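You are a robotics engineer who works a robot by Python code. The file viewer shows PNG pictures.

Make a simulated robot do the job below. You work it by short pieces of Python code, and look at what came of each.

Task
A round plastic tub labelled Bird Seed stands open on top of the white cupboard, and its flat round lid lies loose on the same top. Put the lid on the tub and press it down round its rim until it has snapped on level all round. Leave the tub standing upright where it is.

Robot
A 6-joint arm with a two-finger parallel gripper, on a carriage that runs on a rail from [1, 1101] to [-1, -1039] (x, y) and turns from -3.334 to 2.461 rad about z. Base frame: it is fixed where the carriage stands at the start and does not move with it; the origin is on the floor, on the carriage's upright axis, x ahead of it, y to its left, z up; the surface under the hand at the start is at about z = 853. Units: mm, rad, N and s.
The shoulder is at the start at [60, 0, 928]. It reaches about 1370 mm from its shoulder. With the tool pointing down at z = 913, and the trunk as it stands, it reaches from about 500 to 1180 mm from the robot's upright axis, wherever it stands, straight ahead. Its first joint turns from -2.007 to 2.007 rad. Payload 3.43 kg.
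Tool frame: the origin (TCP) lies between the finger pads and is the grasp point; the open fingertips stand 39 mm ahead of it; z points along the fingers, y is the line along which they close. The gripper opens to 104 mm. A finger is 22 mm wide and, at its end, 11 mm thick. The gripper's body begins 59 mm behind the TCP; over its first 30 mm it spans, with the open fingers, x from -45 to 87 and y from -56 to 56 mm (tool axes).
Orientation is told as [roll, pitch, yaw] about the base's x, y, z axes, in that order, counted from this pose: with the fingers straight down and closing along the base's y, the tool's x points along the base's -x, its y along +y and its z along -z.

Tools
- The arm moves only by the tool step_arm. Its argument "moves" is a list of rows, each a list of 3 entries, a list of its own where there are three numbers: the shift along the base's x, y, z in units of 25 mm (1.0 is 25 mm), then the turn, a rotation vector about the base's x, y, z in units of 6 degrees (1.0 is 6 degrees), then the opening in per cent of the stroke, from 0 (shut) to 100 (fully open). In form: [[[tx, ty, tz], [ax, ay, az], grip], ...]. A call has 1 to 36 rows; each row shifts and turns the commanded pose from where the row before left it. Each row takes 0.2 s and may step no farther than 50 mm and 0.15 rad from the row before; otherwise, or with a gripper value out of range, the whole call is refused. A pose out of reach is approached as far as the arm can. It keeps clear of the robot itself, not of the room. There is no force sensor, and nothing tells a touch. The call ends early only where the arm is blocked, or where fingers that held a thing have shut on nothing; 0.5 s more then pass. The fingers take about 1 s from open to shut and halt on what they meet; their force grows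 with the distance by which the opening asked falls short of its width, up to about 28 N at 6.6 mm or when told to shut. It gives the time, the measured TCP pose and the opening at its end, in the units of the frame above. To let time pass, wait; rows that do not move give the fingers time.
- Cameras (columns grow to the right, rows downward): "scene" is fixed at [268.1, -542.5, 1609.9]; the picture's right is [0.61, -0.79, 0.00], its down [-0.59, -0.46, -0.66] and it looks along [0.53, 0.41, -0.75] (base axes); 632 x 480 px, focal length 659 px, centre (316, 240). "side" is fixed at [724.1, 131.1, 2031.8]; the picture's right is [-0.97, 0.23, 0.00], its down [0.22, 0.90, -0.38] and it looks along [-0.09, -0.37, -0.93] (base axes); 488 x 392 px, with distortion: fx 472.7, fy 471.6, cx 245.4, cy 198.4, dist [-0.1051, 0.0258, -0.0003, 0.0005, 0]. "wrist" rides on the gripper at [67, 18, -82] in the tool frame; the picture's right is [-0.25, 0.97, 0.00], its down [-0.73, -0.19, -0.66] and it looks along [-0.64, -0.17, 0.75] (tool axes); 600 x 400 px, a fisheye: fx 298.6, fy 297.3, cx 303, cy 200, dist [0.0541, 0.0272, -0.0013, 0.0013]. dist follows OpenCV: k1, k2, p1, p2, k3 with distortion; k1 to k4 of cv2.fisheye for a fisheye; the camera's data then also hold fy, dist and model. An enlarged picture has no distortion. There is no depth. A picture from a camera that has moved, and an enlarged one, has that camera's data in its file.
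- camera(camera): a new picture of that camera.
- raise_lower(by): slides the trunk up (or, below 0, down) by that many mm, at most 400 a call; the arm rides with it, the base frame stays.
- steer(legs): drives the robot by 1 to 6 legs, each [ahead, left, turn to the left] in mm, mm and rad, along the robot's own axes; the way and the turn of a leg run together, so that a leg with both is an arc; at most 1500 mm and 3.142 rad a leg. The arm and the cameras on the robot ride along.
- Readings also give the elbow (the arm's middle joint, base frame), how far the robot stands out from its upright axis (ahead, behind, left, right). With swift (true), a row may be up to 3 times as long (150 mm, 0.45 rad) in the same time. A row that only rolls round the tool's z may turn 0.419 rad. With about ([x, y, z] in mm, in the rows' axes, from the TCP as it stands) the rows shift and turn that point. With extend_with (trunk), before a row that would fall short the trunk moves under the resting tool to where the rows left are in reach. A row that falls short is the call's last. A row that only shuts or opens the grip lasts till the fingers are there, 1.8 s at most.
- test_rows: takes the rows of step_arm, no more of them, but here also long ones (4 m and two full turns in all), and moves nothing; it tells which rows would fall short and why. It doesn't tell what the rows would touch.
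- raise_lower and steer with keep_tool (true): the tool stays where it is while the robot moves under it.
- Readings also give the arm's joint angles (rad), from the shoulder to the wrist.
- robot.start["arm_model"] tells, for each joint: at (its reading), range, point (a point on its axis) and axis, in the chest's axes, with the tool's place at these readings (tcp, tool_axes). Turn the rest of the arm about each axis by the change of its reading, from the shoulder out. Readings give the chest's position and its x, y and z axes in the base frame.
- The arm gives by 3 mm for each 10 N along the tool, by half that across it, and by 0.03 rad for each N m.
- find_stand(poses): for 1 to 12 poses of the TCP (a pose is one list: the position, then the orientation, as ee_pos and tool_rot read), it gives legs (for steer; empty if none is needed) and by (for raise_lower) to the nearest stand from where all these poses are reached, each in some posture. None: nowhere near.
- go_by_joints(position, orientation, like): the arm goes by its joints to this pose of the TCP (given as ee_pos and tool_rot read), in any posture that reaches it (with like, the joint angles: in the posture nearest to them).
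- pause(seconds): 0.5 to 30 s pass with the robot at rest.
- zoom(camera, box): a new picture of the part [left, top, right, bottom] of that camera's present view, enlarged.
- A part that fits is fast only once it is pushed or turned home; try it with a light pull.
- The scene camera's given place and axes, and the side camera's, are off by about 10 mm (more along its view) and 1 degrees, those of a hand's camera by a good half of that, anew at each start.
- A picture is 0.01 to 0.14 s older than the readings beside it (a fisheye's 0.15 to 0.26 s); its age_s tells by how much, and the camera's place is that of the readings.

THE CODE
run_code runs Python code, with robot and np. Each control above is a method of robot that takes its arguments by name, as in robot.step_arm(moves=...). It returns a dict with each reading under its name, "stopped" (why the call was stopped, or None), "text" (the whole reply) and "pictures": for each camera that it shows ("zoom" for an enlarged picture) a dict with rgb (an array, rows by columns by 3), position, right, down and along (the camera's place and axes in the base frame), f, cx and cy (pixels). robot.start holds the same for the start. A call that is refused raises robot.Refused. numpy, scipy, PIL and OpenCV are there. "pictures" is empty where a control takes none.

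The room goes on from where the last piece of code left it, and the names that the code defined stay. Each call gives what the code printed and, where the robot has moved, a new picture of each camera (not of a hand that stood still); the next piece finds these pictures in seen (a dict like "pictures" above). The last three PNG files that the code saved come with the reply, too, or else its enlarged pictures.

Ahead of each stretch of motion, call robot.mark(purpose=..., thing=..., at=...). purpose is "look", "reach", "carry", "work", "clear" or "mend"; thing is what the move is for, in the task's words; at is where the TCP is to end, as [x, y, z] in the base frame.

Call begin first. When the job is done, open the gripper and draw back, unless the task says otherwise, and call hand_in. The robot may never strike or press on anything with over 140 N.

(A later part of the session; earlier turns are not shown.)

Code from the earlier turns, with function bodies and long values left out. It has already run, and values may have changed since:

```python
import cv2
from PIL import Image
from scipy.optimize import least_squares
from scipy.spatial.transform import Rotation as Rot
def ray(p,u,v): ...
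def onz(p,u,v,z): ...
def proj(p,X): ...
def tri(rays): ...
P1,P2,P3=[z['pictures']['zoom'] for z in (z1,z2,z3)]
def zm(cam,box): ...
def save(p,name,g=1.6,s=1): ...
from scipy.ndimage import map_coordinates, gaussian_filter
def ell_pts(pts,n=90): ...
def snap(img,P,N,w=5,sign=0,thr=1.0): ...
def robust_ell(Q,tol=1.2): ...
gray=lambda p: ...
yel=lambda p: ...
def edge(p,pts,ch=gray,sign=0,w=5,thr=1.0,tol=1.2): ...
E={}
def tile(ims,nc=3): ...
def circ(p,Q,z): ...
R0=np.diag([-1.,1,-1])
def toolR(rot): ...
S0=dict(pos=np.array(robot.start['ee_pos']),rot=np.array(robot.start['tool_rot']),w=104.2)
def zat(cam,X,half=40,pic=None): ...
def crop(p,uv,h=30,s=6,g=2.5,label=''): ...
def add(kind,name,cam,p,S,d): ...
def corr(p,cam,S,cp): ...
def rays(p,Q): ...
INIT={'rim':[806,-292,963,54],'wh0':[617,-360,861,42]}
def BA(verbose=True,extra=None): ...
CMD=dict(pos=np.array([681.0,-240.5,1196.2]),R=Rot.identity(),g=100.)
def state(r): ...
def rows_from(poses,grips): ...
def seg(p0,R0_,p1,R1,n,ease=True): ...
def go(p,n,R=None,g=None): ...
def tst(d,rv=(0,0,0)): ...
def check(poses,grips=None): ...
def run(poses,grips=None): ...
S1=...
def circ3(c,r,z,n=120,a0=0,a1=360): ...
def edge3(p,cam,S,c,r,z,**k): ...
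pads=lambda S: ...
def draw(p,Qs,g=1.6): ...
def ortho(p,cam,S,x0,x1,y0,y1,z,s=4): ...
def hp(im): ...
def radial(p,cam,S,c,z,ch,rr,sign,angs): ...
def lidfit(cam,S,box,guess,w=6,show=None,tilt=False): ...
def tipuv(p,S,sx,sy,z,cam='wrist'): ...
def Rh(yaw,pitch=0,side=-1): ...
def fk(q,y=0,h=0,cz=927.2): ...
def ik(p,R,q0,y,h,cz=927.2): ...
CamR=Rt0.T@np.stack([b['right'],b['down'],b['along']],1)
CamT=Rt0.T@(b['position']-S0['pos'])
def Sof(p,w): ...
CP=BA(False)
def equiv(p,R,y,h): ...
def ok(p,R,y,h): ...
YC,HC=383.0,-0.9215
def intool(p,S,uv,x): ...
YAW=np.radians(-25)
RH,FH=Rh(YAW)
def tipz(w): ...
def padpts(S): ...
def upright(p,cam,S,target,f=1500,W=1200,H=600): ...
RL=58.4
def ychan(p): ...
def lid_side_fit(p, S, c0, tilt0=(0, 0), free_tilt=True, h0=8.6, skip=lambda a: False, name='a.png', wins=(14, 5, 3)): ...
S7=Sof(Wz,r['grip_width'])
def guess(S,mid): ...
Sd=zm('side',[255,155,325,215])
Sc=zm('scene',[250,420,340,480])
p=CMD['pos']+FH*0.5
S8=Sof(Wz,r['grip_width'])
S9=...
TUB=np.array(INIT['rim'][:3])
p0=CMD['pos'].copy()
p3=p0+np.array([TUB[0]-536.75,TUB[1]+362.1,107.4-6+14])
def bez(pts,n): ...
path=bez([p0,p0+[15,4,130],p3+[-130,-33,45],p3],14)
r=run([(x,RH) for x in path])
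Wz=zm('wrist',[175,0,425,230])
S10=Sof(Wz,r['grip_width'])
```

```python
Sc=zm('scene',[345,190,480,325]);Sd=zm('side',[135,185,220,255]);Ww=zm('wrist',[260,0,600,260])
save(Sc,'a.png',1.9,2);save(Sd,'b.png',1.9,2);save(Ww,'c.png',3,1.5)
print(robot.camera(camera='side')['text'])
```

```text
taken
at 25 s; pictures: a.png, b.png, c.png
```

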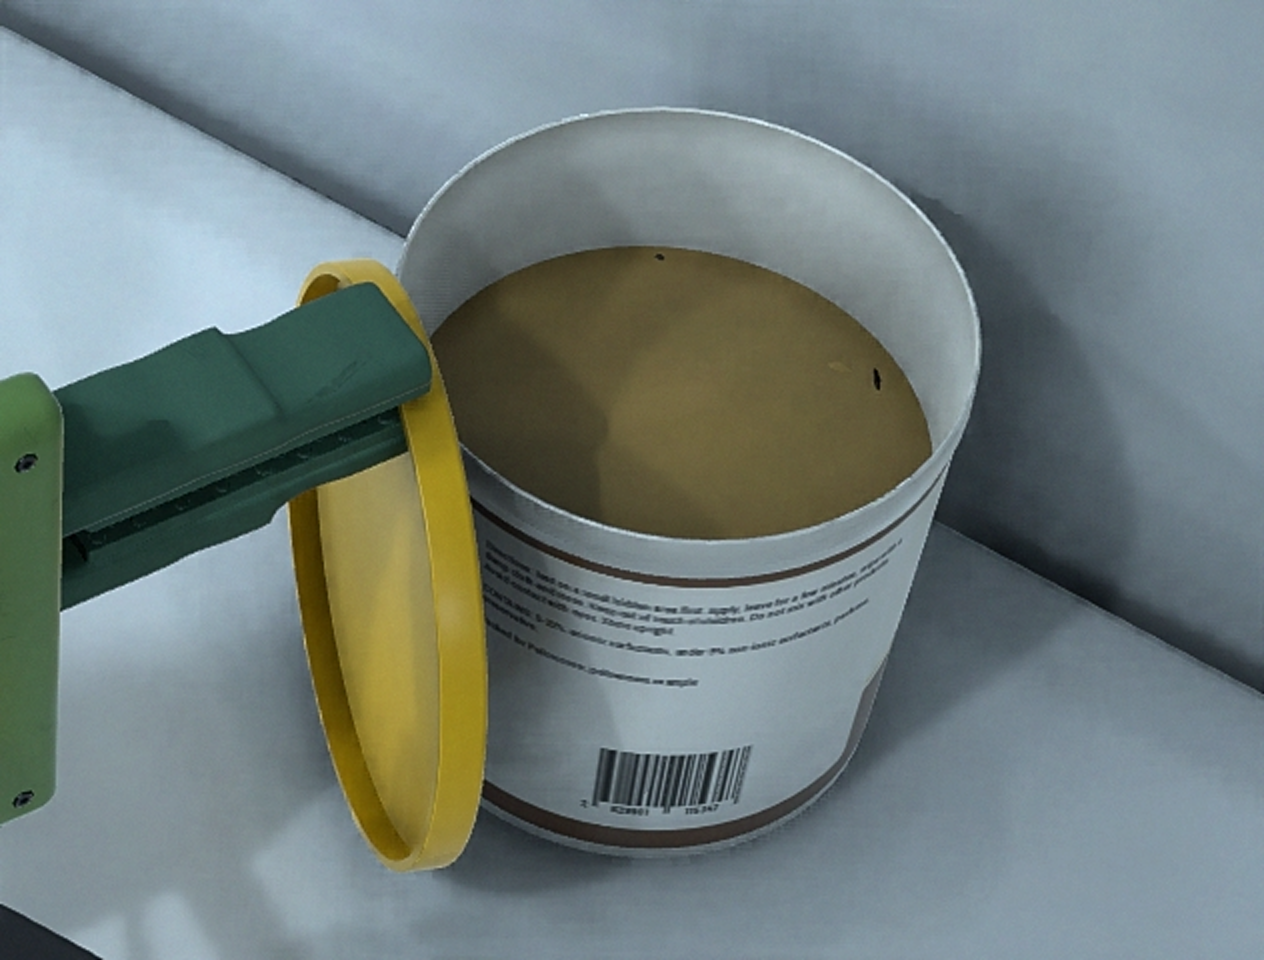

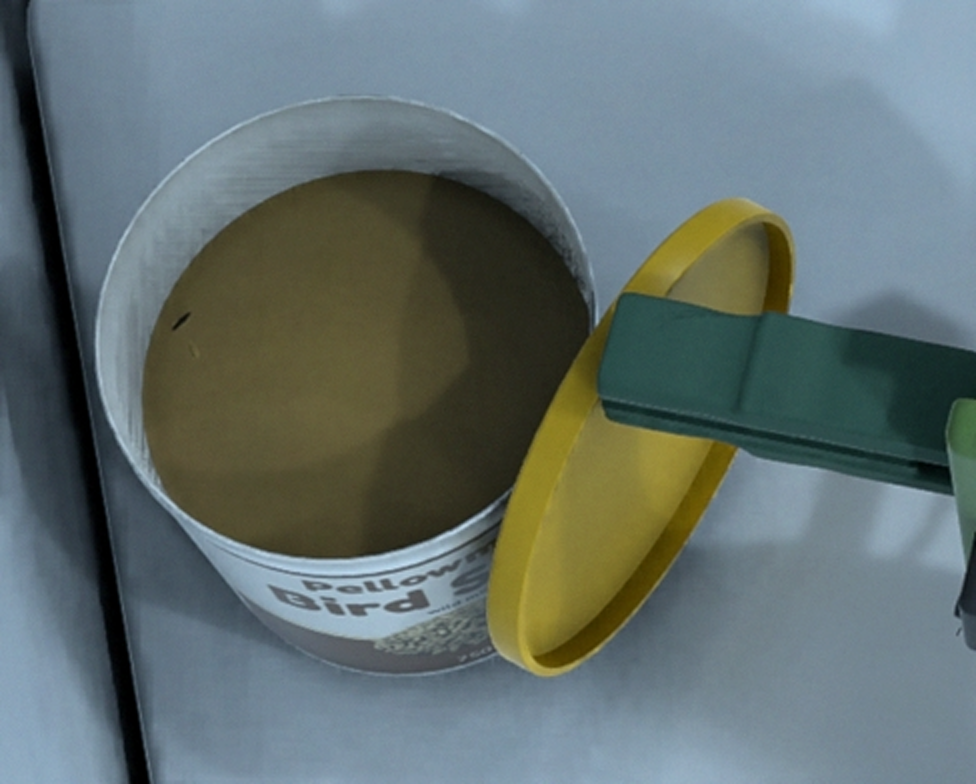

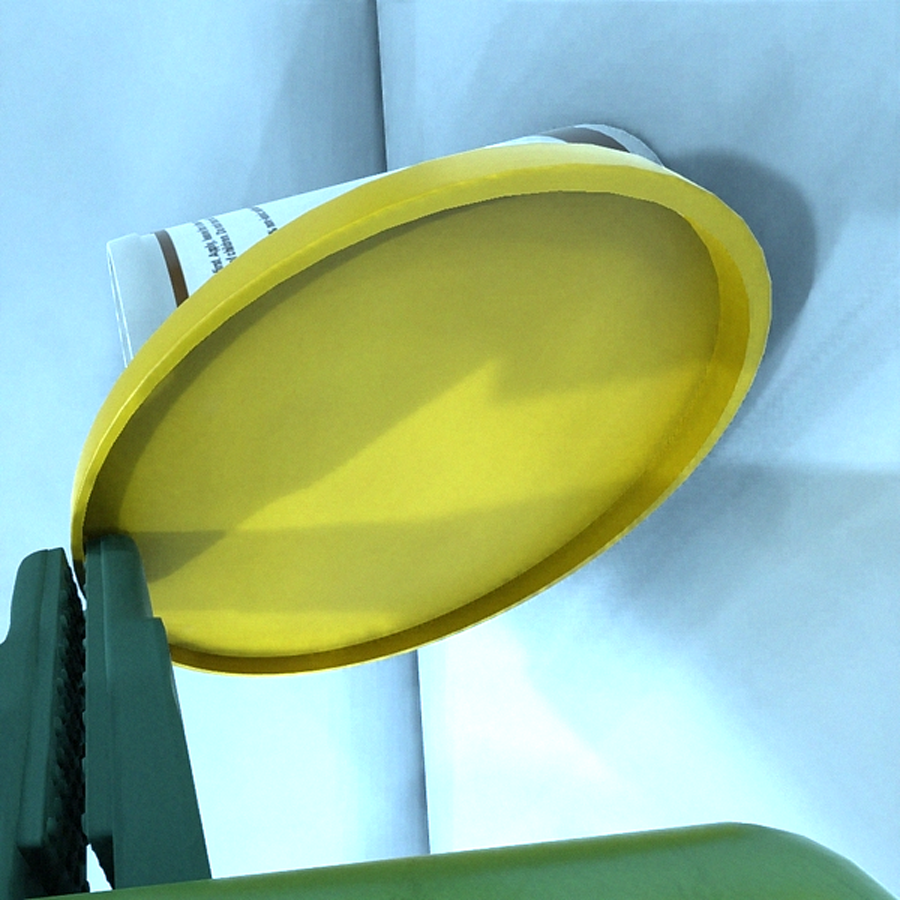

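```python
def fit3(obs,R_,x0,freeR=False):
    # circle with centre x[:3], normal = n0 tilted; obs: list of (corrected pic, points)
    c0,n0=np.array(x0[0],float),np.array(x0[1],float);n0/=np.linalg.norm(n0)
    e1=np.cross(n0,[0.3,1,0.1]);e1/=np.linalg.norm(e1);e2=np.cross(n0,e1)
    def un(x):
        n=n0+x[3]*e1+x[4]*e2;return x[:3],n/np.linalg.norm(n)
    def f(x):
        c,n=un(x);out=[[(x[5]-R_)*(.001 if freeR else 100)]]
        for q,Q in obs:
            a=np.cross(n,e2);a/=np.linalg.norm(a);b=np.cross(n,a)
            K=np.array([[q['f'],0,q['cx']],[0,q['f'],q['cy']],[0,0,1]])@np.stack([q['right'],q['down'],q['along']])
            Hi=np.linalg.inv(K@np.stack([a,b,c-q['position']],1));Cn=Hi.T@np.diag([1,1,-x[5]**2])@Hi
            Ph=np.c_[Q,np.ones(len(Q))];G=Ph@Cn
            out.append((G*Ph).sum(1)/(2*np.linalg.norm(G[:,:2],axis=1)))
        return np.concatenate(out)
    s=least_squares(f,[*c0,0,0,R_],loss='soft_l1',x_scale=[1,1,1,.02,.02,1]);c,n=un(s.x)
    return c,n,s.x[5],np.std(s.fun)
Qa=edge(Sc,np.array([(405,250),(480,155),(660,109),(870,175),(980,350),(900,490),(700,541),(530,495)])/2,w=3)
Qb=edge(Sd,np.array([(98,350),(180,165),(360,97),(520,165),(592,290),(480,512),(330,556),(170,500)])/2,w=3)
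print('tub now',fit3([(corr(Sc,'scene',S10,CP),Qa),(corr(Sd,'side',S10,CP),Qb)],54.44,([820,-295,958],[0,0,1])))
print('tub before',fit3([(corr(P1,'scene',S0,CP),E['rim_scene'][1]),(corr(P3,'side',S0,CP),E['rim_side'][1])],54.44,([808,-295,958],[0,0,1])))
q=corr(Sc,'scene',S10,CP);q2=corr(Sd,'side',S10,CP)
X=np.array([onz(q,u/2,v/2,852) for u,v in [(500,818),(570,846),(660,857),(750,843),(830,795)]]+[onz(q2,u/2,v/2,852) for u,v in [(290,648),(390,677),(480,663)]])[:,:2]
s=least_squares(lambda a:np.linalg.norm(X-a,axis=1)-49.8,[815,-295]);print('foot',s.x,s.fun.round(1))
# inner edge of the skirt's mouth
Qc=edge(Ww,np.array([(100,470),(160,375),(260,290),(400,220),(560,190),(680,212),(742,275),(750,340),(690,455),(560,560),(400,640),(280,664)])/1.5,w=3,thr=.5)
Qd=edge(Sd,np.array([(535,655),(530,590),(560,490),(690,268),(760,219),(789,270),(715,490),(640,605),(570,663)])/2,w=2.5,thr=.5)
c,n,R_,sd=fit3([(corr(Ww,'wrist',S10,CP),Qc)],56.2,([760,-265,922],FH));M=toolR(S10['rot'])
print('lid wrist',c,n,sd,M.T@(c-S10['pos']),M.T@n)
Qe=np.array([(400,400),(425,530),(440,680),(435,800),(405,862),(360,810),(315,670),(293,510),(305,300),(330,275)])/2
print('lid fixed cams',fit3([(q,Qe),(q2,Qd)],57.2,(c,n)))
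Image.fromarray(tile([draw(Sc,[Qa,Qe],1.8),draw(Sd,[Qb,Qd],1.8),draw(Ww,[Qc],2.5)])).save('a.png')
```

```text
tub now (array([ 821.56797202, -298.2289099 ,  958.61166086]), array([-0.00443786,  0.00017236,  0.99999014]), np.float64(54.43771702852402), np.float64(0.7089161551177862))
tub before (array([ 808.61276167, -293.61831361,  958.45469766]), array([-0.00293479,  0.00604249,  0.99997744]), np.float64(54.4409597588226), np.float64(0.5302087165468619))
foot [ 821.76953325 -298.36896588] [ 0.2 -0.1 -0.2  0.3  0.5  0.1  0.1  0.4]
lid wrist [ 761.81421132 -268.64077408  922.37931627] [ 0.71279618 -0.69951741 -0.05096069] 0.4749483049470428 [ 0.49472879 57.23668254 17.64375336] [0.33238239 0.0493669  0.94185182]
lid fixed cams (array([ 759.48233199, -268.5808298 ,  920.94461916]), array([ 0.74368245, -0.66718476, -0.04243703]), np.float64(57.19752027490977), np.float64(1.0789981392145596))
at 25 s; pictures: a.png
```

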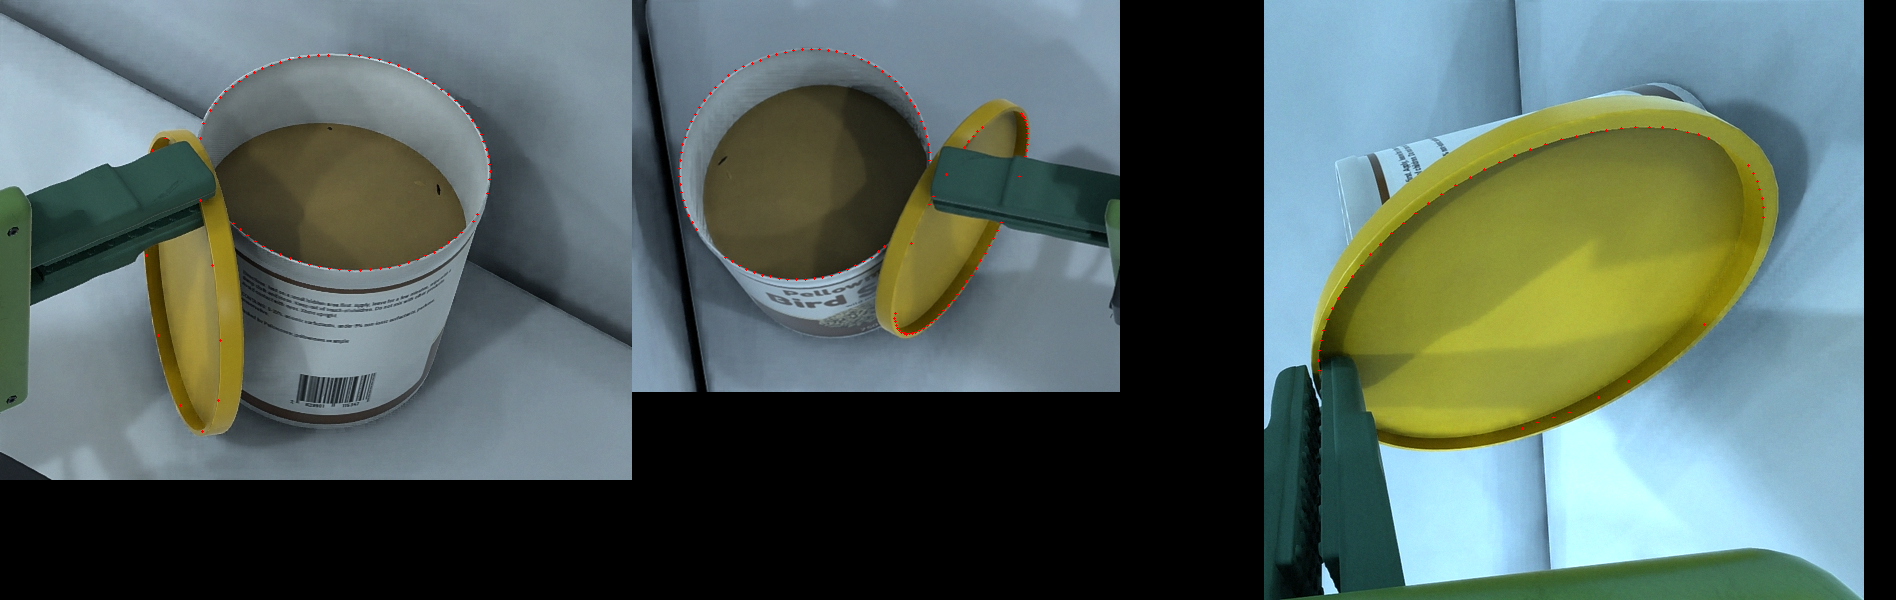

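```python
def corr(p,cam,S,cp):
    q=dict(p);a=cp[cam]
    if cam=='wrist':
        Rt=toolR(S['rot']);q['position']=S['pos']+Rt@(CamT+a[:3]);Mx=Rt@Rot.from_rotvec(a[3:]).as_matrix()@CamR
        q['right'],q['down'],q['along']=Mx.T
    else:
        dR=Rot.from_rotvec(a[3:]).as_matrix();q['position']=np.array(p['position'])+a[:3]
        for k in ('right','down','along'): q[k]=dR@np.array(p[k])
    q['cx']=p['cx']-.5;q['cy']=p['cy']-.5
    return q
def best(r):
    Rr=Rot.from_euler('xyz',r['tool_rot']);Rm=Rot.from_rotvec((Rr*CMD['R'].inv()).as_rotvec()*.7)*CMD['R']
    return dict(pos=np.array(r['ee_pos'])*.5+CMD['pos']*.5,rot=Rm.as_euler('xyz'),w=r['grip_width'])
S10=best(r)
S0.update(pos=np.array([681.1,-240.5,1196.0]),rot=np.array([-.0005,-.0005,-.0005]))
S1.update(pos=np.array([660.8,-361.2,927.1]),rot=np.array([.003,-.001,.003]))
cr=[]
for p,cam in ((Sc,'scene'),(Sd,'side')):
    uv=proj(corr(p,cam,S10,CP),padpts(S10));print(uv.round(1))
    for i in ((0,1) if cam=='scene' else (2,3)): cr.append(crop(p,uv[i],h=25,s=8))
Image.fromarray(tile(cr,4)).save('a.png')
for uv in ((424/1.5,579/1.5),(465/1.5,567/1.5)): print(intool(Wz,S10,uv,10.85))
```

```text
[[212.2 207.2]
 [213.5 195.2]
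 [181.3 167.5]
 [182.4 155.4]]
[[316.8 153.5]
 [315.2 148.2]
 [304.5 199.7]
 [302.8 194.6]]
[10.85       -2.58353257 19.40492341]
[10.85        2.73162363 20.12525735]
at 25 s; pictures: a.png
```

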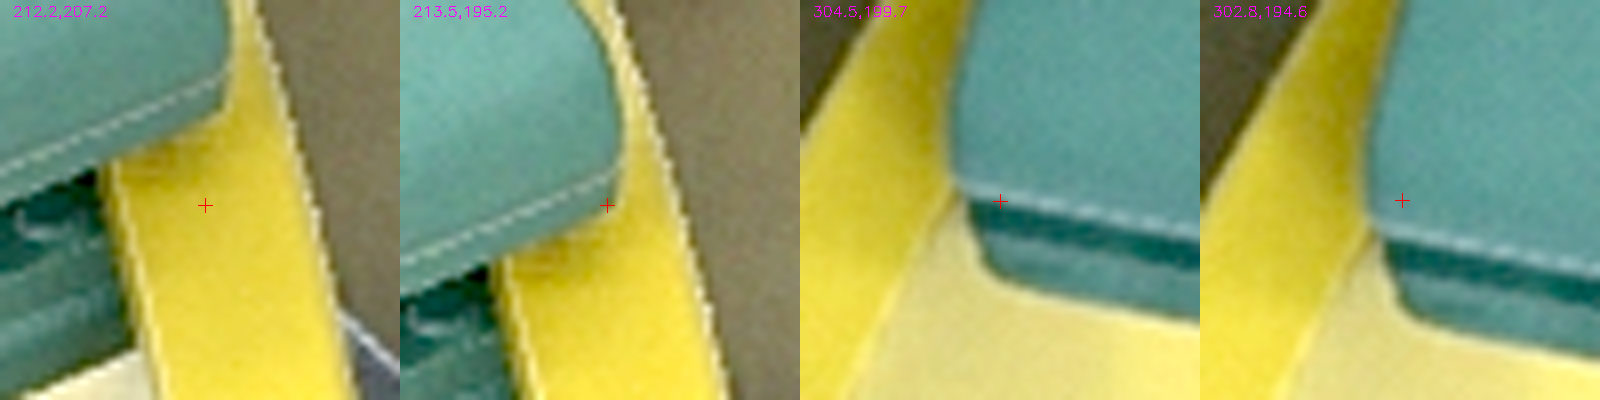

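```python
ZT=853.7
def boxpts(lo,hi,n=5): return np.stack(np.meshgrid(*[np.linspace(a,b,n) for a,b in zip(lo,hi)]),-1).reshape(-1,3)
sph=np.random.default_rng(0).normal(size=(600,3));sph/=np.linalg.norm(sph,axis=1)[:,None]
BODY=np.r_[boxpts([-24,-57,-108],[24,57,-59],9),boxpts([-46,-28,-115],[0,28,-62]),boxpts([45,-2,-115],[95,42,-65]),sph*40+[0,0,-135],sph*45+[0,0,-165],sph*68+[0,0,-214.5]]
OBST={'cup':([509,-462,0],[900,420,ZT]),'scale':([565,-145,850],[800,40,874]),'handle':([483,-322,780],[525,-180,815]),'tbl':([495,-1500,0],[900,-468,830])}
def clear(p,R,pts=BODY):
    X=p+pts@(R.as_matrix()@R0).T;out={}
    for k,(lo,hi) in OBST.items():
        d=np.maximum(np.array(lo)-X,X-np.array(hi));out[k]=int((np.linalg.norm(np.maximum(d,0),axis=1)+np.minimum(d.max(1),0)).min())
    return out
def foot_of(c,n):
    dn=np.array([0,0,-1.]);dn=dn-n*(dn@n);return c+RL*dn/np.linalg.norm(dn)
cL=np.array([.4,56.8,14.5]);nL=np.array([.29,.045,.956]);nL/=np.linalg.norm(nL)
def foot_rel(R):
    M=R.as_matrix()@R0;return foot_of(M@cL,M@nL)
Y2=np.radians(-15);f2=np.array([np.cos(Y2),np.sin(Y2),0])
F0=CMD['pos']+foot_rel(RH);F1_=np.array([531,-342,ZT+.3])+RL*f2
P=[];N=18;q=np.array(r['joint angles'])
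sm=lambda s:(lambda t:t*t*(3-2*t))(np.clip(s,0,1))
for i in range(1,N+1):
    s=i/N;h=sm(s/.92)
    R,_=Rh(YAW+(Y2-YAW)*h,-np.radians(22)*sm((s-.12)/.82))
    F=(1-h)**2*F0+2*h*(1-h)*(F0+[-70,5,0])+h*h*F1_;F[2]=F0[2]+(F1_[2]+6-F0[2])*h-6*sm((s-.8)/.2)
    p=F-foot_rel(R);P.append((p,R));q,er=ik(p,R,q,YC,HC)
    print(F.round(1),p.round(),q.round(2),clear(p,R))
print(check(P))
```

```text
[ 753.4 -266.3  864.9] [ 742. -262.  980.] [-0.14  0.77  0.    2.01 -0.37 -1.23 -1.44] {'cup': 58, 'scale': 43, 'handle': 99, 'tbl': 182}
[ 749.2 -266.1  864.8] [ 738. -261.  980.] [-0.14  0.76  0.    2.02 -0.38 -1.23 -1.44] {'cup': 58, 'scale': 43, 'handle': 98, 'tbl': 182}
[ 742.6 -266.3  864.5] [ 731. -261.  980.] [-0.13  0.76  0.    2.03 -0.4  -1.25 -1.44] {'cup': 57, 'scale': 45, 'handle': 96, 'tbl': 181}
[ 733.8 -267.1  864.2] [ 721. -262.  979.] [-0.11  0.76  0.    2.04 -0.42 -1.28 -1.44] {'cup': 54, 'scale': 46, 'handle': 92, 'tbl': 179}
[ 723.  -269.   863.9] [ 708. -263.  978.] [-0.1   0.77  0.    2.06 -0.44 -1.32 -1.44] {'cup': 48, 'scale': 48, 'handle': 87, 'tbl': 176}
[ 710.6 -272.4  863.5] [ 693. -265.  978.] [-0.07  0.77  0.    2.07 -0.47 -1.37 -1.44] {'cup': 43, 'scale': 52, 'handle': 80, 'tbl': 171}
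[ 696.9 -277.5  863. ] [ 676. -268.  977.] [-0.05  0.78  0.    2.09 -0.51 -1.43 -1.44] {'cup': 39, 'scale': 60, 'handle': 72, 'tbl': 165}
[ 682.3 -284.3  862.6] [ 658. -273.  975.] [-0.02  0.79  0.    2.1  -0.55 -1.49 -1.44] {'cup': 38, 'scale': 72, 'handle': 66, 'tbl': 157}
[ 667.  -292.9  862.2] [ 639. -280.  974.] [ 0.01  0.8   0.    2.11 -0.59 -1.55 -1.44] {'cup': 41, 'scale': 77, 'handle': 62, 'tbl': 148}
[ 651.7 -302.9  861.7] [ 620. -289.  972.] [ 0.05  0.81  0.    2.11 -0.63 -1.61 -1.44] {'cup': 39, 'scale': 87, 'handle': 60, 'tbl': 137}
[ 636.7 -313.8  861.3] [ 601. -299.  970.] [ 0.08  0.83  0.    2.11 -0.67 -1.66 -1.44] {'cup': 34, 'scale': 100, 'handle': 62, 'tbl': 126}
[ 622.7 -325.   860.9] [ 583. -309.  968.] [ 0.11  0.84  0.    2.1  -0.71 -1.71 -1.44] {'cup': 29, 'scale': 114, 'handle': 67, 'tbl': 115}
[ 610.2 -335.8  860.6] [ 568. -318.  966.] [ 0.14  0.86  0.    2.09 -0.74 -1.75 -1.44] {'cup': 28, 'scale': 127, 'handle': 63, 'tbl': 104}
[ 599.8 -345.2  860.3] [ 555. -327.  965.] [ 0.16  0.87  0.    2.08 -0.77 -1.78 -1.43] {'cup': 29, 'scale': 139, 'handle': 59, 'tbl': 96}
[ 592.3 -352.4  859.7] [ 545. -334.  963.] [ 0.18  0.88  0.    2.08 -0.79 -1.81 -1.43] {'cup': 29, 'scale': 148, 'handle': 57, 'tbl': 91}
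[ 588.1 -356.5  857.5] [ 539. -337.  960.] [ 0.19  0.89  0.    2.07 -0.8  -1.83 -1.43] {'cup': 27, 'scale': 152, 'handle': 54, 'tbl': 87}
[ 587.4 -357.1  855.1] [ 538. -338.  958.] [ 0.19  0.9   0.    2.07 -0.8  -1.83 -1.43] {'cup': 25, 'scale': 152, 'handle': 51, 'tbl': 85}
[ 587.4 -357.1  854. ] [ 538. -338.  957.] [ 0.19  0.9   0.    2.07 -0.8  -1.84 -1.43] {'cup': 24, 'scale': 152, 'handle': 50, 'tbl': 84}
True
at 25 s; pictures: scene, wrist, side
```

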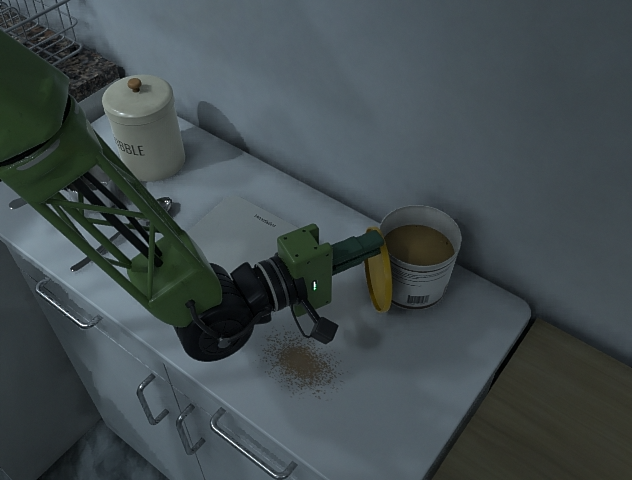

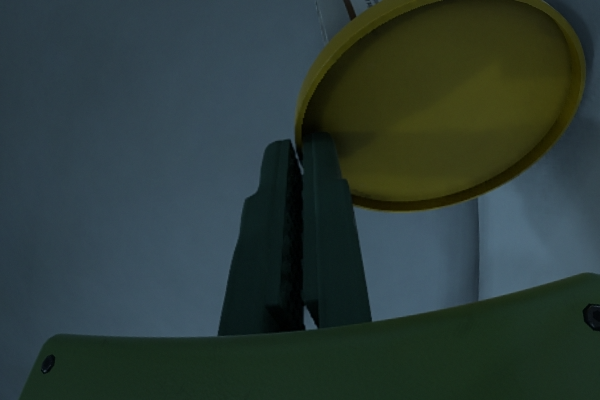

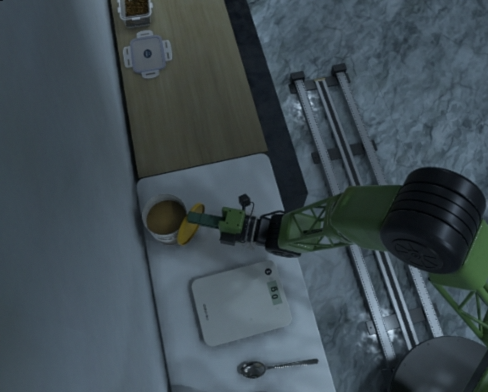

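```python
robot.mark(purpose='mend',thing='lid',at=P[-1][0].round(1).tolist())
Pback=P
r=run(P[:16]);S11=best(r)
Ww=zm('wrist',[260,0,600,260]);Sc=zm('scene',[270,350,420,480]);Sd=zm('side',[225,145,305,215])
save(Sc,'a.png',1.9,1.5);save(Sd,'b.png',1.9,1.5);save(Ww,'c.png',3,1.5)
```

```text
t 28.2 pos [539.9, -335.6, 959.4] cmd [ 539.5 -337.2  960.4] rot [-1.956, -0.002, 1.306] w 4.5 stopped None
['joint angles: [0.185, 0.895, 0.0, 2.068, -0.796, -1.833, -1.431]', "joints allow a turn about the tool's z of: [4.363, -1.571]"]
at 28 s; pictures: scene, wrist, side, a.png, b.png, c.png
```

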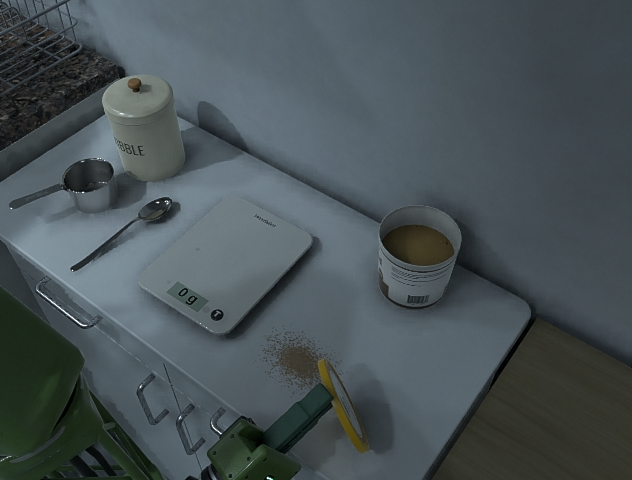

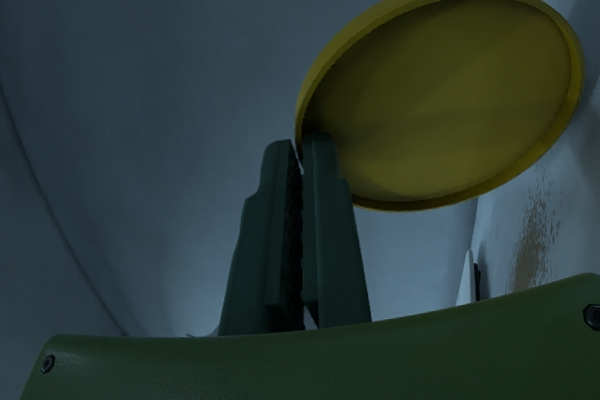

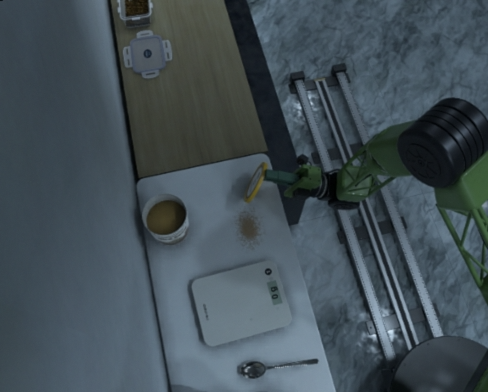

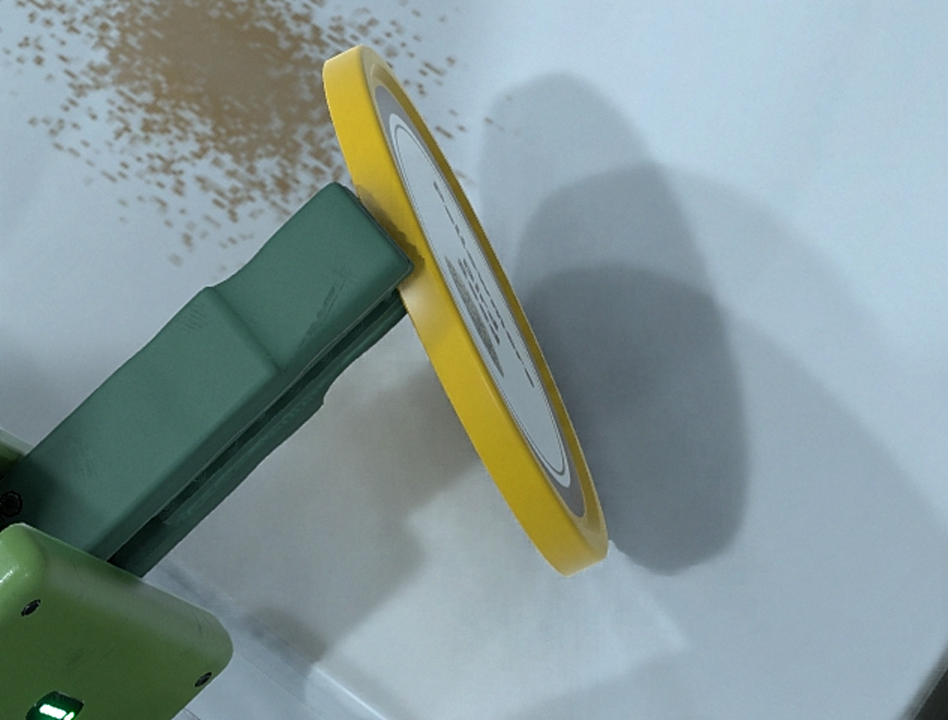

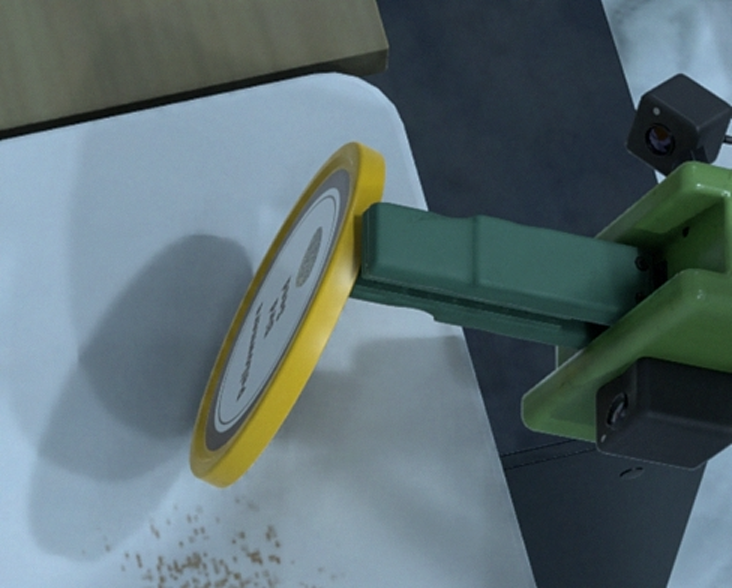

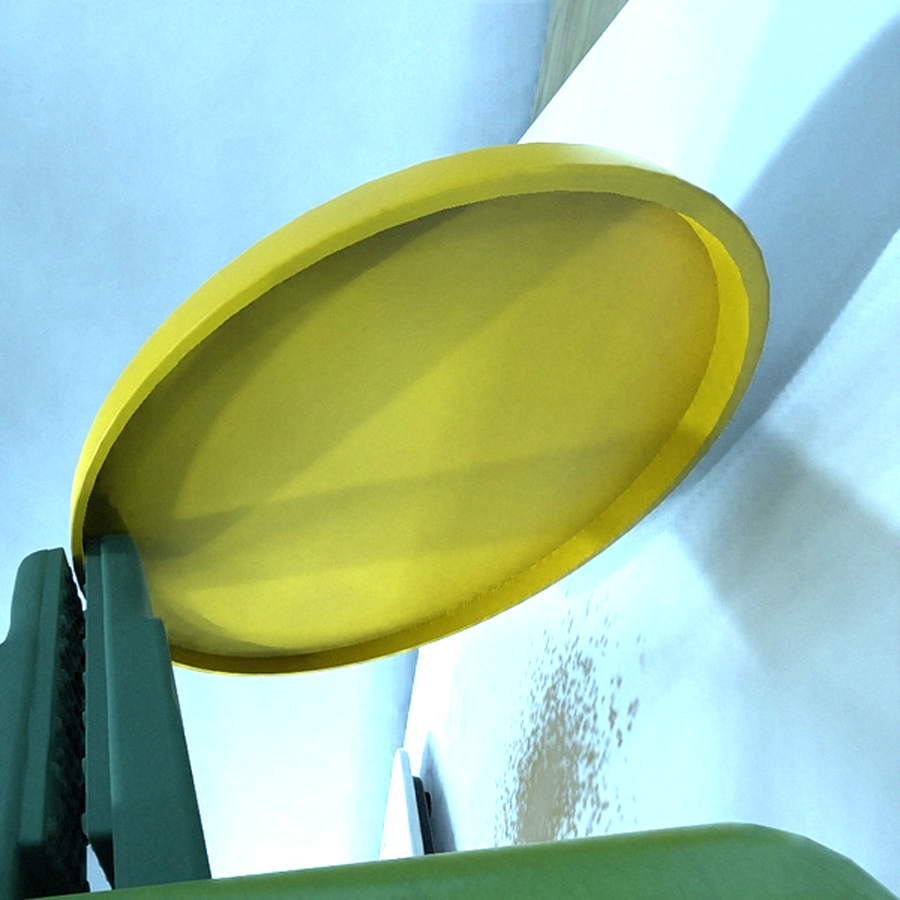

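```python
pe,Re=Pback[-1]
robot.mark(purpose='mend',thing='lid',at=pe.round(1).tolist())
r=run([Pback[16],Pback[17],Pback[17],Pback[17]],[0,0,0,15]);S12=best(r)
Ww=zm('wrist',[260,0,600,260]);Sc=zm('scene',[270,350,420,480]);Sd=zm('side',[225,145,305,215])
save(Sc,'a.png',1.9,1.5);save(Sd,'b.png',1.9,1.5);save(Ww,'c.png',3,1.5)
```

```text
t 29.2 pos [538.7, -336.4, 955.8] cmd [ 538.4 -337.7  956.6] rot [-1.956, -0.004, 1.306] w 16.2 stopped None
['joint angles: [0.187, 0.899, 0.0, 2.068, -0.798, -1.836, -1.433]', "joints allow a turn about the tool's z of: [4.363, -1.571]"]
at 29 s; pictures: scene, wrist, side, a.png, b.png, c.png
```

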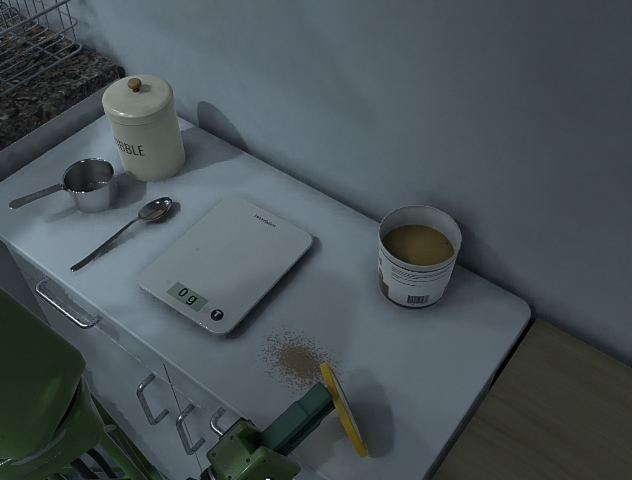

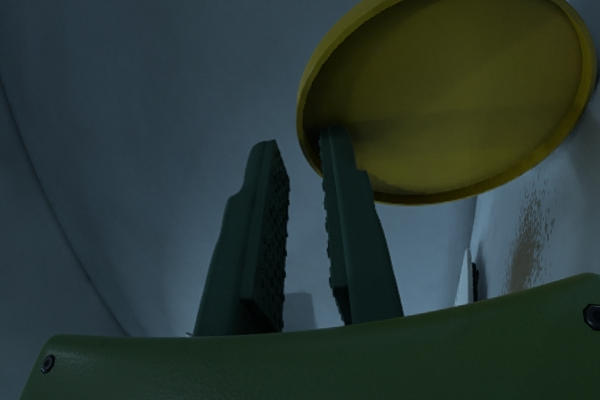

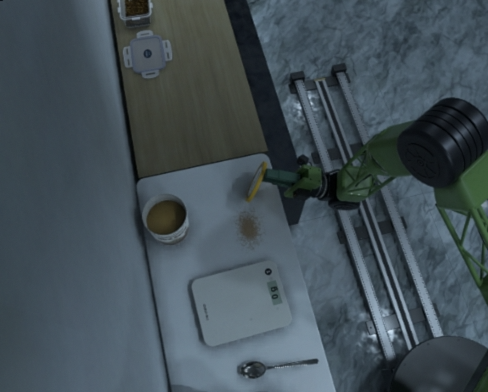

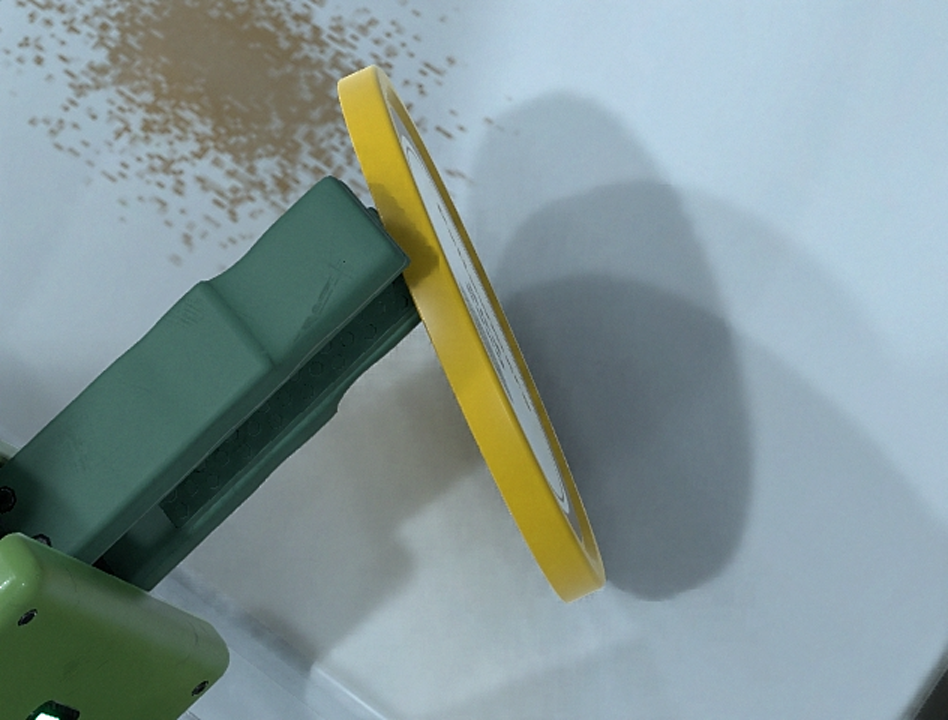

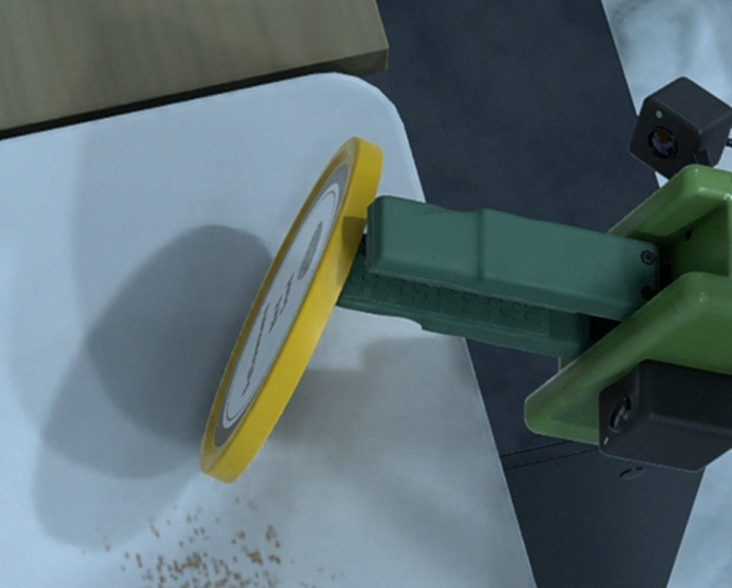

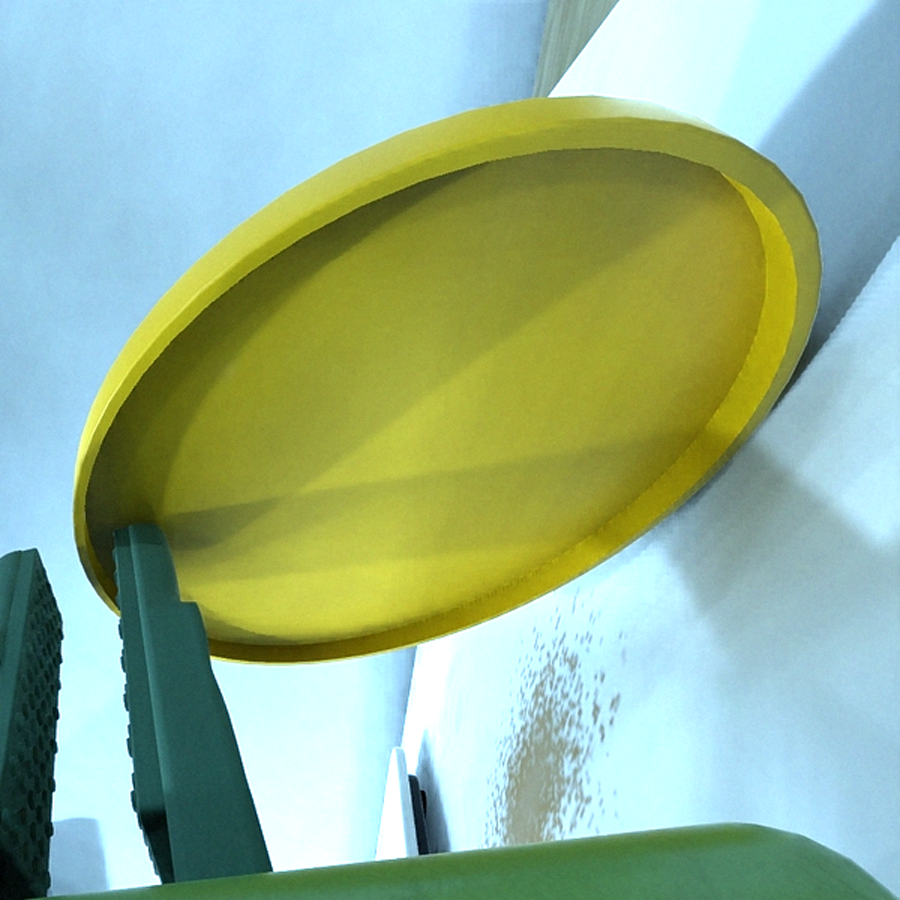

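```python
def ych(p):
    im=p['rgb'].astype(float);y=im[...,0]-im[...,2];return np.clip(y,0,None)
def lidpts(c,n):
    a=np.cross(n,[0.3,1,0.1]);a/=np.linalg.norm(a);b=np.cross(n,a);t=np.linspace(0,2*np.pi,360,endpoint=False)
    ring=np.outer(np.cos(t),a)+np.outer(np.sin(t),b)
    return np.r_[c+RL*ring,c+RL*ring+7.8*n,c+57.5*ring+8.85*n]
def silfit(views,c0,n0,wins=(14,7,3,2),name='a.png',prior=20):
    c=np.array(c0,float);n=np.array(n0,float);n/=np.linalg.norm(n)
    qs=[corr(p,cam,S,CP) for p,cam,S in views];Ys=[ych(p) for p,_,_ in views]
    for w in wins:
        data=[]
        for q,Y in zip(qs,Ys):
            uv=proj(q,lidpts(c,n));Hh=cv2.convexHull(uv.astype(np.float32))[:,0].astype(float);Hh=np.r_[Hh,Hh[:1]]
            L=np.r_[0,np.cumsum(np.linalg.norm(np.diff(Hh,axis=0),axis=1))];s=np.linspace(0,L[-1],120,endpoint=False)
            ip=lambda s:np.stack([np.interp(s%L[-1],L,Hh[:,0]),np.interp(s%L[-1],L,Hh[:,1])],1)
            P=ip(s);T=ip(s+2)-ip(s-2);N=np.stack([T[:,1],-T[:,0]],1);N/=np.linalg.norm(N,axis=1)[:,None];N*=np.sign(((P-P.mean(0))*N).sum(1))[:,None]
            Q=[];NN=[]
            for i in range(len(P)):
                e=snap(Y,P[i:i+1],N[i:i+1],w,-1,2.5)
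                if len(e):
                    o=e[0]+3*N[i]
                    if map_coordinates(Y,[[o[1]],[o[0]]],order=1)[0]<6: Q.append(e[0]);NN.append(N[i])
            data.append((np.array(Q),np.array(NN)))
        e1=np.cross(n,[0.3,1,0.1]);e1/=np.linalg.norm(e1);e2=np.cross(n,e1)
        def un(x):
            m=n+x[3]*e1+x[4]*e2;return x[:3],m/np.linalg.norm(m)
        def f(x):
            X=lidpts(*un(x));return np.concatenate([(proj(q,X)@N.T).max(0)-(Q*N).sum(1) for q,(Q,N) in zip(qs,data)]+[(x[:3]-c0)/prior])
        s=least_squares(f,[*c,0,0],loss='cauchy',f_scale=max(.5,w/5),x_scale=[1,1,1,.02,.02]);c,n=un(s.x)
    if name: Image.fromarray(tile([draw(v[0],[d[0]],2) for v,d in zip(views,data)],len(views))).save(name)
    print([v[1] for v in views],'c',c.round(2),'n',n.round(4),'tilt',np.degrees(np.arccos(n[2])).round(2),'az',np.degrees(np.arctan2(n[1],n[0])).round(1),'pts',[len(d[0]) for d in data],'med',np.median(np.abs(s.fun)).round(2))
    return c,n
Ww=zm('wrist',[260,0,600,260]);Sc=zm('scene',[270,350,420,480]);Sd=zm('side',[225,145,305,215])
M=toolR(S12['rot'])
c,n=silfit([(Ww,'wrist',S12)],S12['pos']+M@(cL+[3,0,0]),M@(nL+[0,.05,0]),wins=(30,14,7,3,2),name='b.png');print(M.T@(c-S12['pos']),M.T@n,foot_of(c,n));cw,nw=c,n
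c,n=silfit([(Sc,'scene',S12),(Sd,'side',S12)],c-[0,0,2],n);print(foot_of(c,n))
```

```text
['wrist'] c [ 572.8  -349.8   907.97] n [ 0.8001 -0.537   0.2673] tilt 74.5 az -33.9 pts [107] med 0.19
[ 3.49801679 58.36290206 15.59361391] [0.30892718 0.09399531 0.94642954] [ 585.76099726 -358.49721355  851.69131556]
['scene', 'side'] c [ 571.41 -349.55  906.22] n [ 0.8041 -0.5347  0.2599] tilt 74.94 az -33.6 pts [115, 115] med 0.27
[ 584.04967013 -357.95391644  849.82966434]
at 29 s; pictures: b.png, a.png
```

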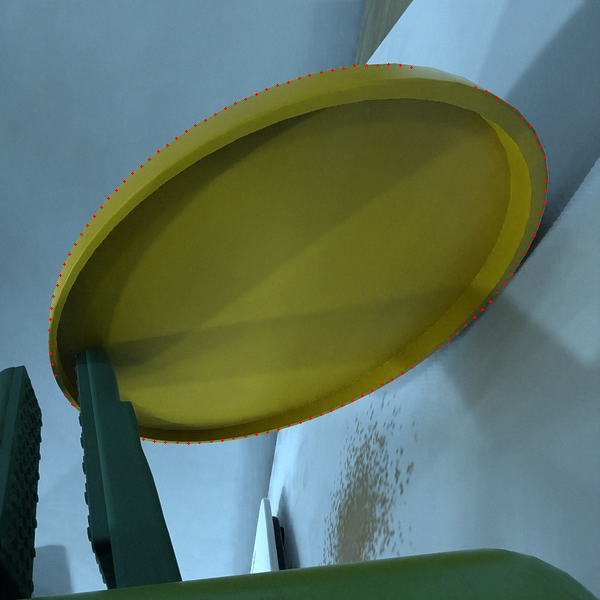

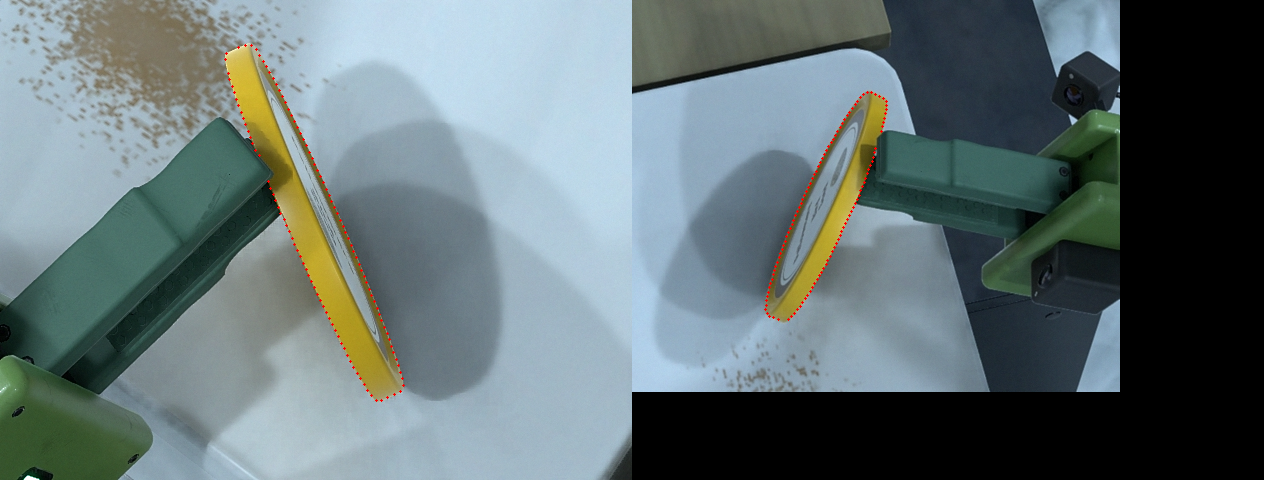

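```python
ZT=853.0
FT=np.array([585.8,-358.5,ZT-.5]);TIP=np.array([0,7.5,22.0]);ez=np.array([0,0,1.])
def arcpose(th,be):
    R,f=Rh(Y2,-be);M=R.as_matrix()@R0;u=-np.cos(th)*f2+np.sin(th)*ez;nn=np.sin(th)*f2+np.cos(th)*ez
    tip=FT+108*u+6.9*nn if th+be>np.radians(53) else FT+113.2*u+8.64*f
    return tip-M@TIP,R
now=CMD['pos']+(CMD['R'].as_matrix()@R0)@TIP-FT
th0=np.arctan2(now[2],-now@f2)+np.arctan2(6.9,108);print(np.degrees(th0),np.linalg.norm(now))
off=CMD['pos']-arcpose(th0,np.radians(22))[0];print(off)
P=[];N=15;q=np.array(r['joint angles'])
for i in range(1,N+1):
    h=sm(i/N);p,R=arcpose(th0+(np.radians(5)-th0)*h,np.radians(22-7*h));p=p+off*(1-sm(h*2));P.append((p,R));q,er=ik(p,R,q,YC,HC)
    print(p.round(),q.round(2),clear(p,R),clear(p,R,boxpts([-12,0,-59],[12,27,5]))['handle'])
robot.mark(purpose='mend',thing='lid',at=P[-1][0].round(1).tolist())
assert all(min(clear(*x).values())>10 for x in P)
r=run(P);S13=best(r)
Ww=zm('wrist',[200,0,450,230]);Sc=zm('scene',[240,380,390,480]);Sd=zm('side',[235,150,315,220])
Image.fromarray(tile([draw(Ww,[],3),draw(Sc,[],2),draw(Sd,[],2)])).save('a.png')
```

```text
78.82657822719212 109.33052880176426
[-11.26314345  11.09609765  -1.87031342]
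[ 537. -337.  956.] [ 0.19  0.9   0.    2.07 -0.81 -1.84 -1.44] {'cup': 25, 'scale': 152, 'handle': 50, 'tbl': 84} 94
[ 532. -336.  956.] [ 0.19  0.9   0.    2.08 -0.81 -1.84 -1.44] {'cup': 26, 'scale': 153, 'handle': 52, 'tbl': 86} 93
[ 526. -335.  954.] [ 0.2   0.89  0.    2.09 -0.82 -1.84 -1.44] {'cup': 27, 'scale': 155, 'handle': 54, 'tbl': 89} 92
[ 519. -335.  952.] [ 0.21  0.89  0.    2.1  -0.83 -1.83 -1.45] {'cup': 29, 'scale': 158, 'handle': 55, 'tbl': 91} 90
[ 511. -335.  948.] [ 0.22  0.9   0.    2.1  -0.85 -1.83 -1.46] {'cup': 33, 'scale': 161, 'handle': 55, 'tbl': 94} 88
[ 503. -335.  942.] [ 0.23  0.9   0.    2.11 -0.86 -1.83 -1.47] {'cup': 37, 'scale': 165, 'handle': 53, 'tbl': 96} 84
[ 495. -334.  934.] [ 0.25  0.91  0.    2.12 -0.88 -1.83 -1.48] {'cup': 44, 'scale': 169, 'handle': 49, 'tbl': 99} 80
[ 486. -332.  925.] [ 0.26  0.91  0.    2.13 -0.9  -1.83 -1.49] {'cup': 54, 'scale': 173, 'handle': 46, 'tbl': 105} 75
[ 478. -330.  914.] [ 0.27  0.93  0.    2.14 -0.91 -1.83 -1.51] {'cup': 63, 'scale': 177, 'handle': 45, 'tbl': 110} 67
[ 472. -328.  902.] [ 0.28  0.94  0.    2.15 -0.93 -1.83 -1.53] {'cup': 69, 'scale': 181, 'handle': 46, 'tbl': 114} 59
[ 467. -327.  891.] [ 0.28  0.95  0.    2.15 -0.94 -1.83 -1.54] {'cup': 74, 'scale': 183, 'handle': 48, 'tbl': 118} 49
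[ 465. -326.  881.] [ 0.29  0.97  0.    2.16 -0.94 -1.83 -1.55] {'cup': 77, 'scale': 185, 'handle': 51, 'tbl': 122} 41
[ 463. -326.  873.] [ 0.29  0.98  0.    2.16 -0.95 -1.83 -1.56] {'cup': 79, 'scale': 187, 'handle': 53, 'tbl': 123} 33
[ 463. -326.  868.] [ 0.29  0.98  0.    2.16 -0.95 -1.83 -1.57] {'cup': 80, 'scale': 188, 'handle': 54, 'tbl': 124} 28
[ 463. -325.  866.] [ 0.29  0.98  0.    2.16 -0.95 -1.83 -1.57] {'cup': 81, 'scale': 188, 'handle': 55, 'tbl': 124} 27
t 32.7 pos [462.9, -326.7, 865.6] cmd [ 462.5 -325.5  866.2] rot [-1.834, 0.003, 1.307] w 16.2 stopped None
['joint angles: [0.293, 0.986, 0.0, 2.152, -0.951, -1.831, -1.569]', "joints allow a turn about the tool's z of: [4.538, -1.396]"]
at 33 s; pictures: scene, wrist, side, a.png
```

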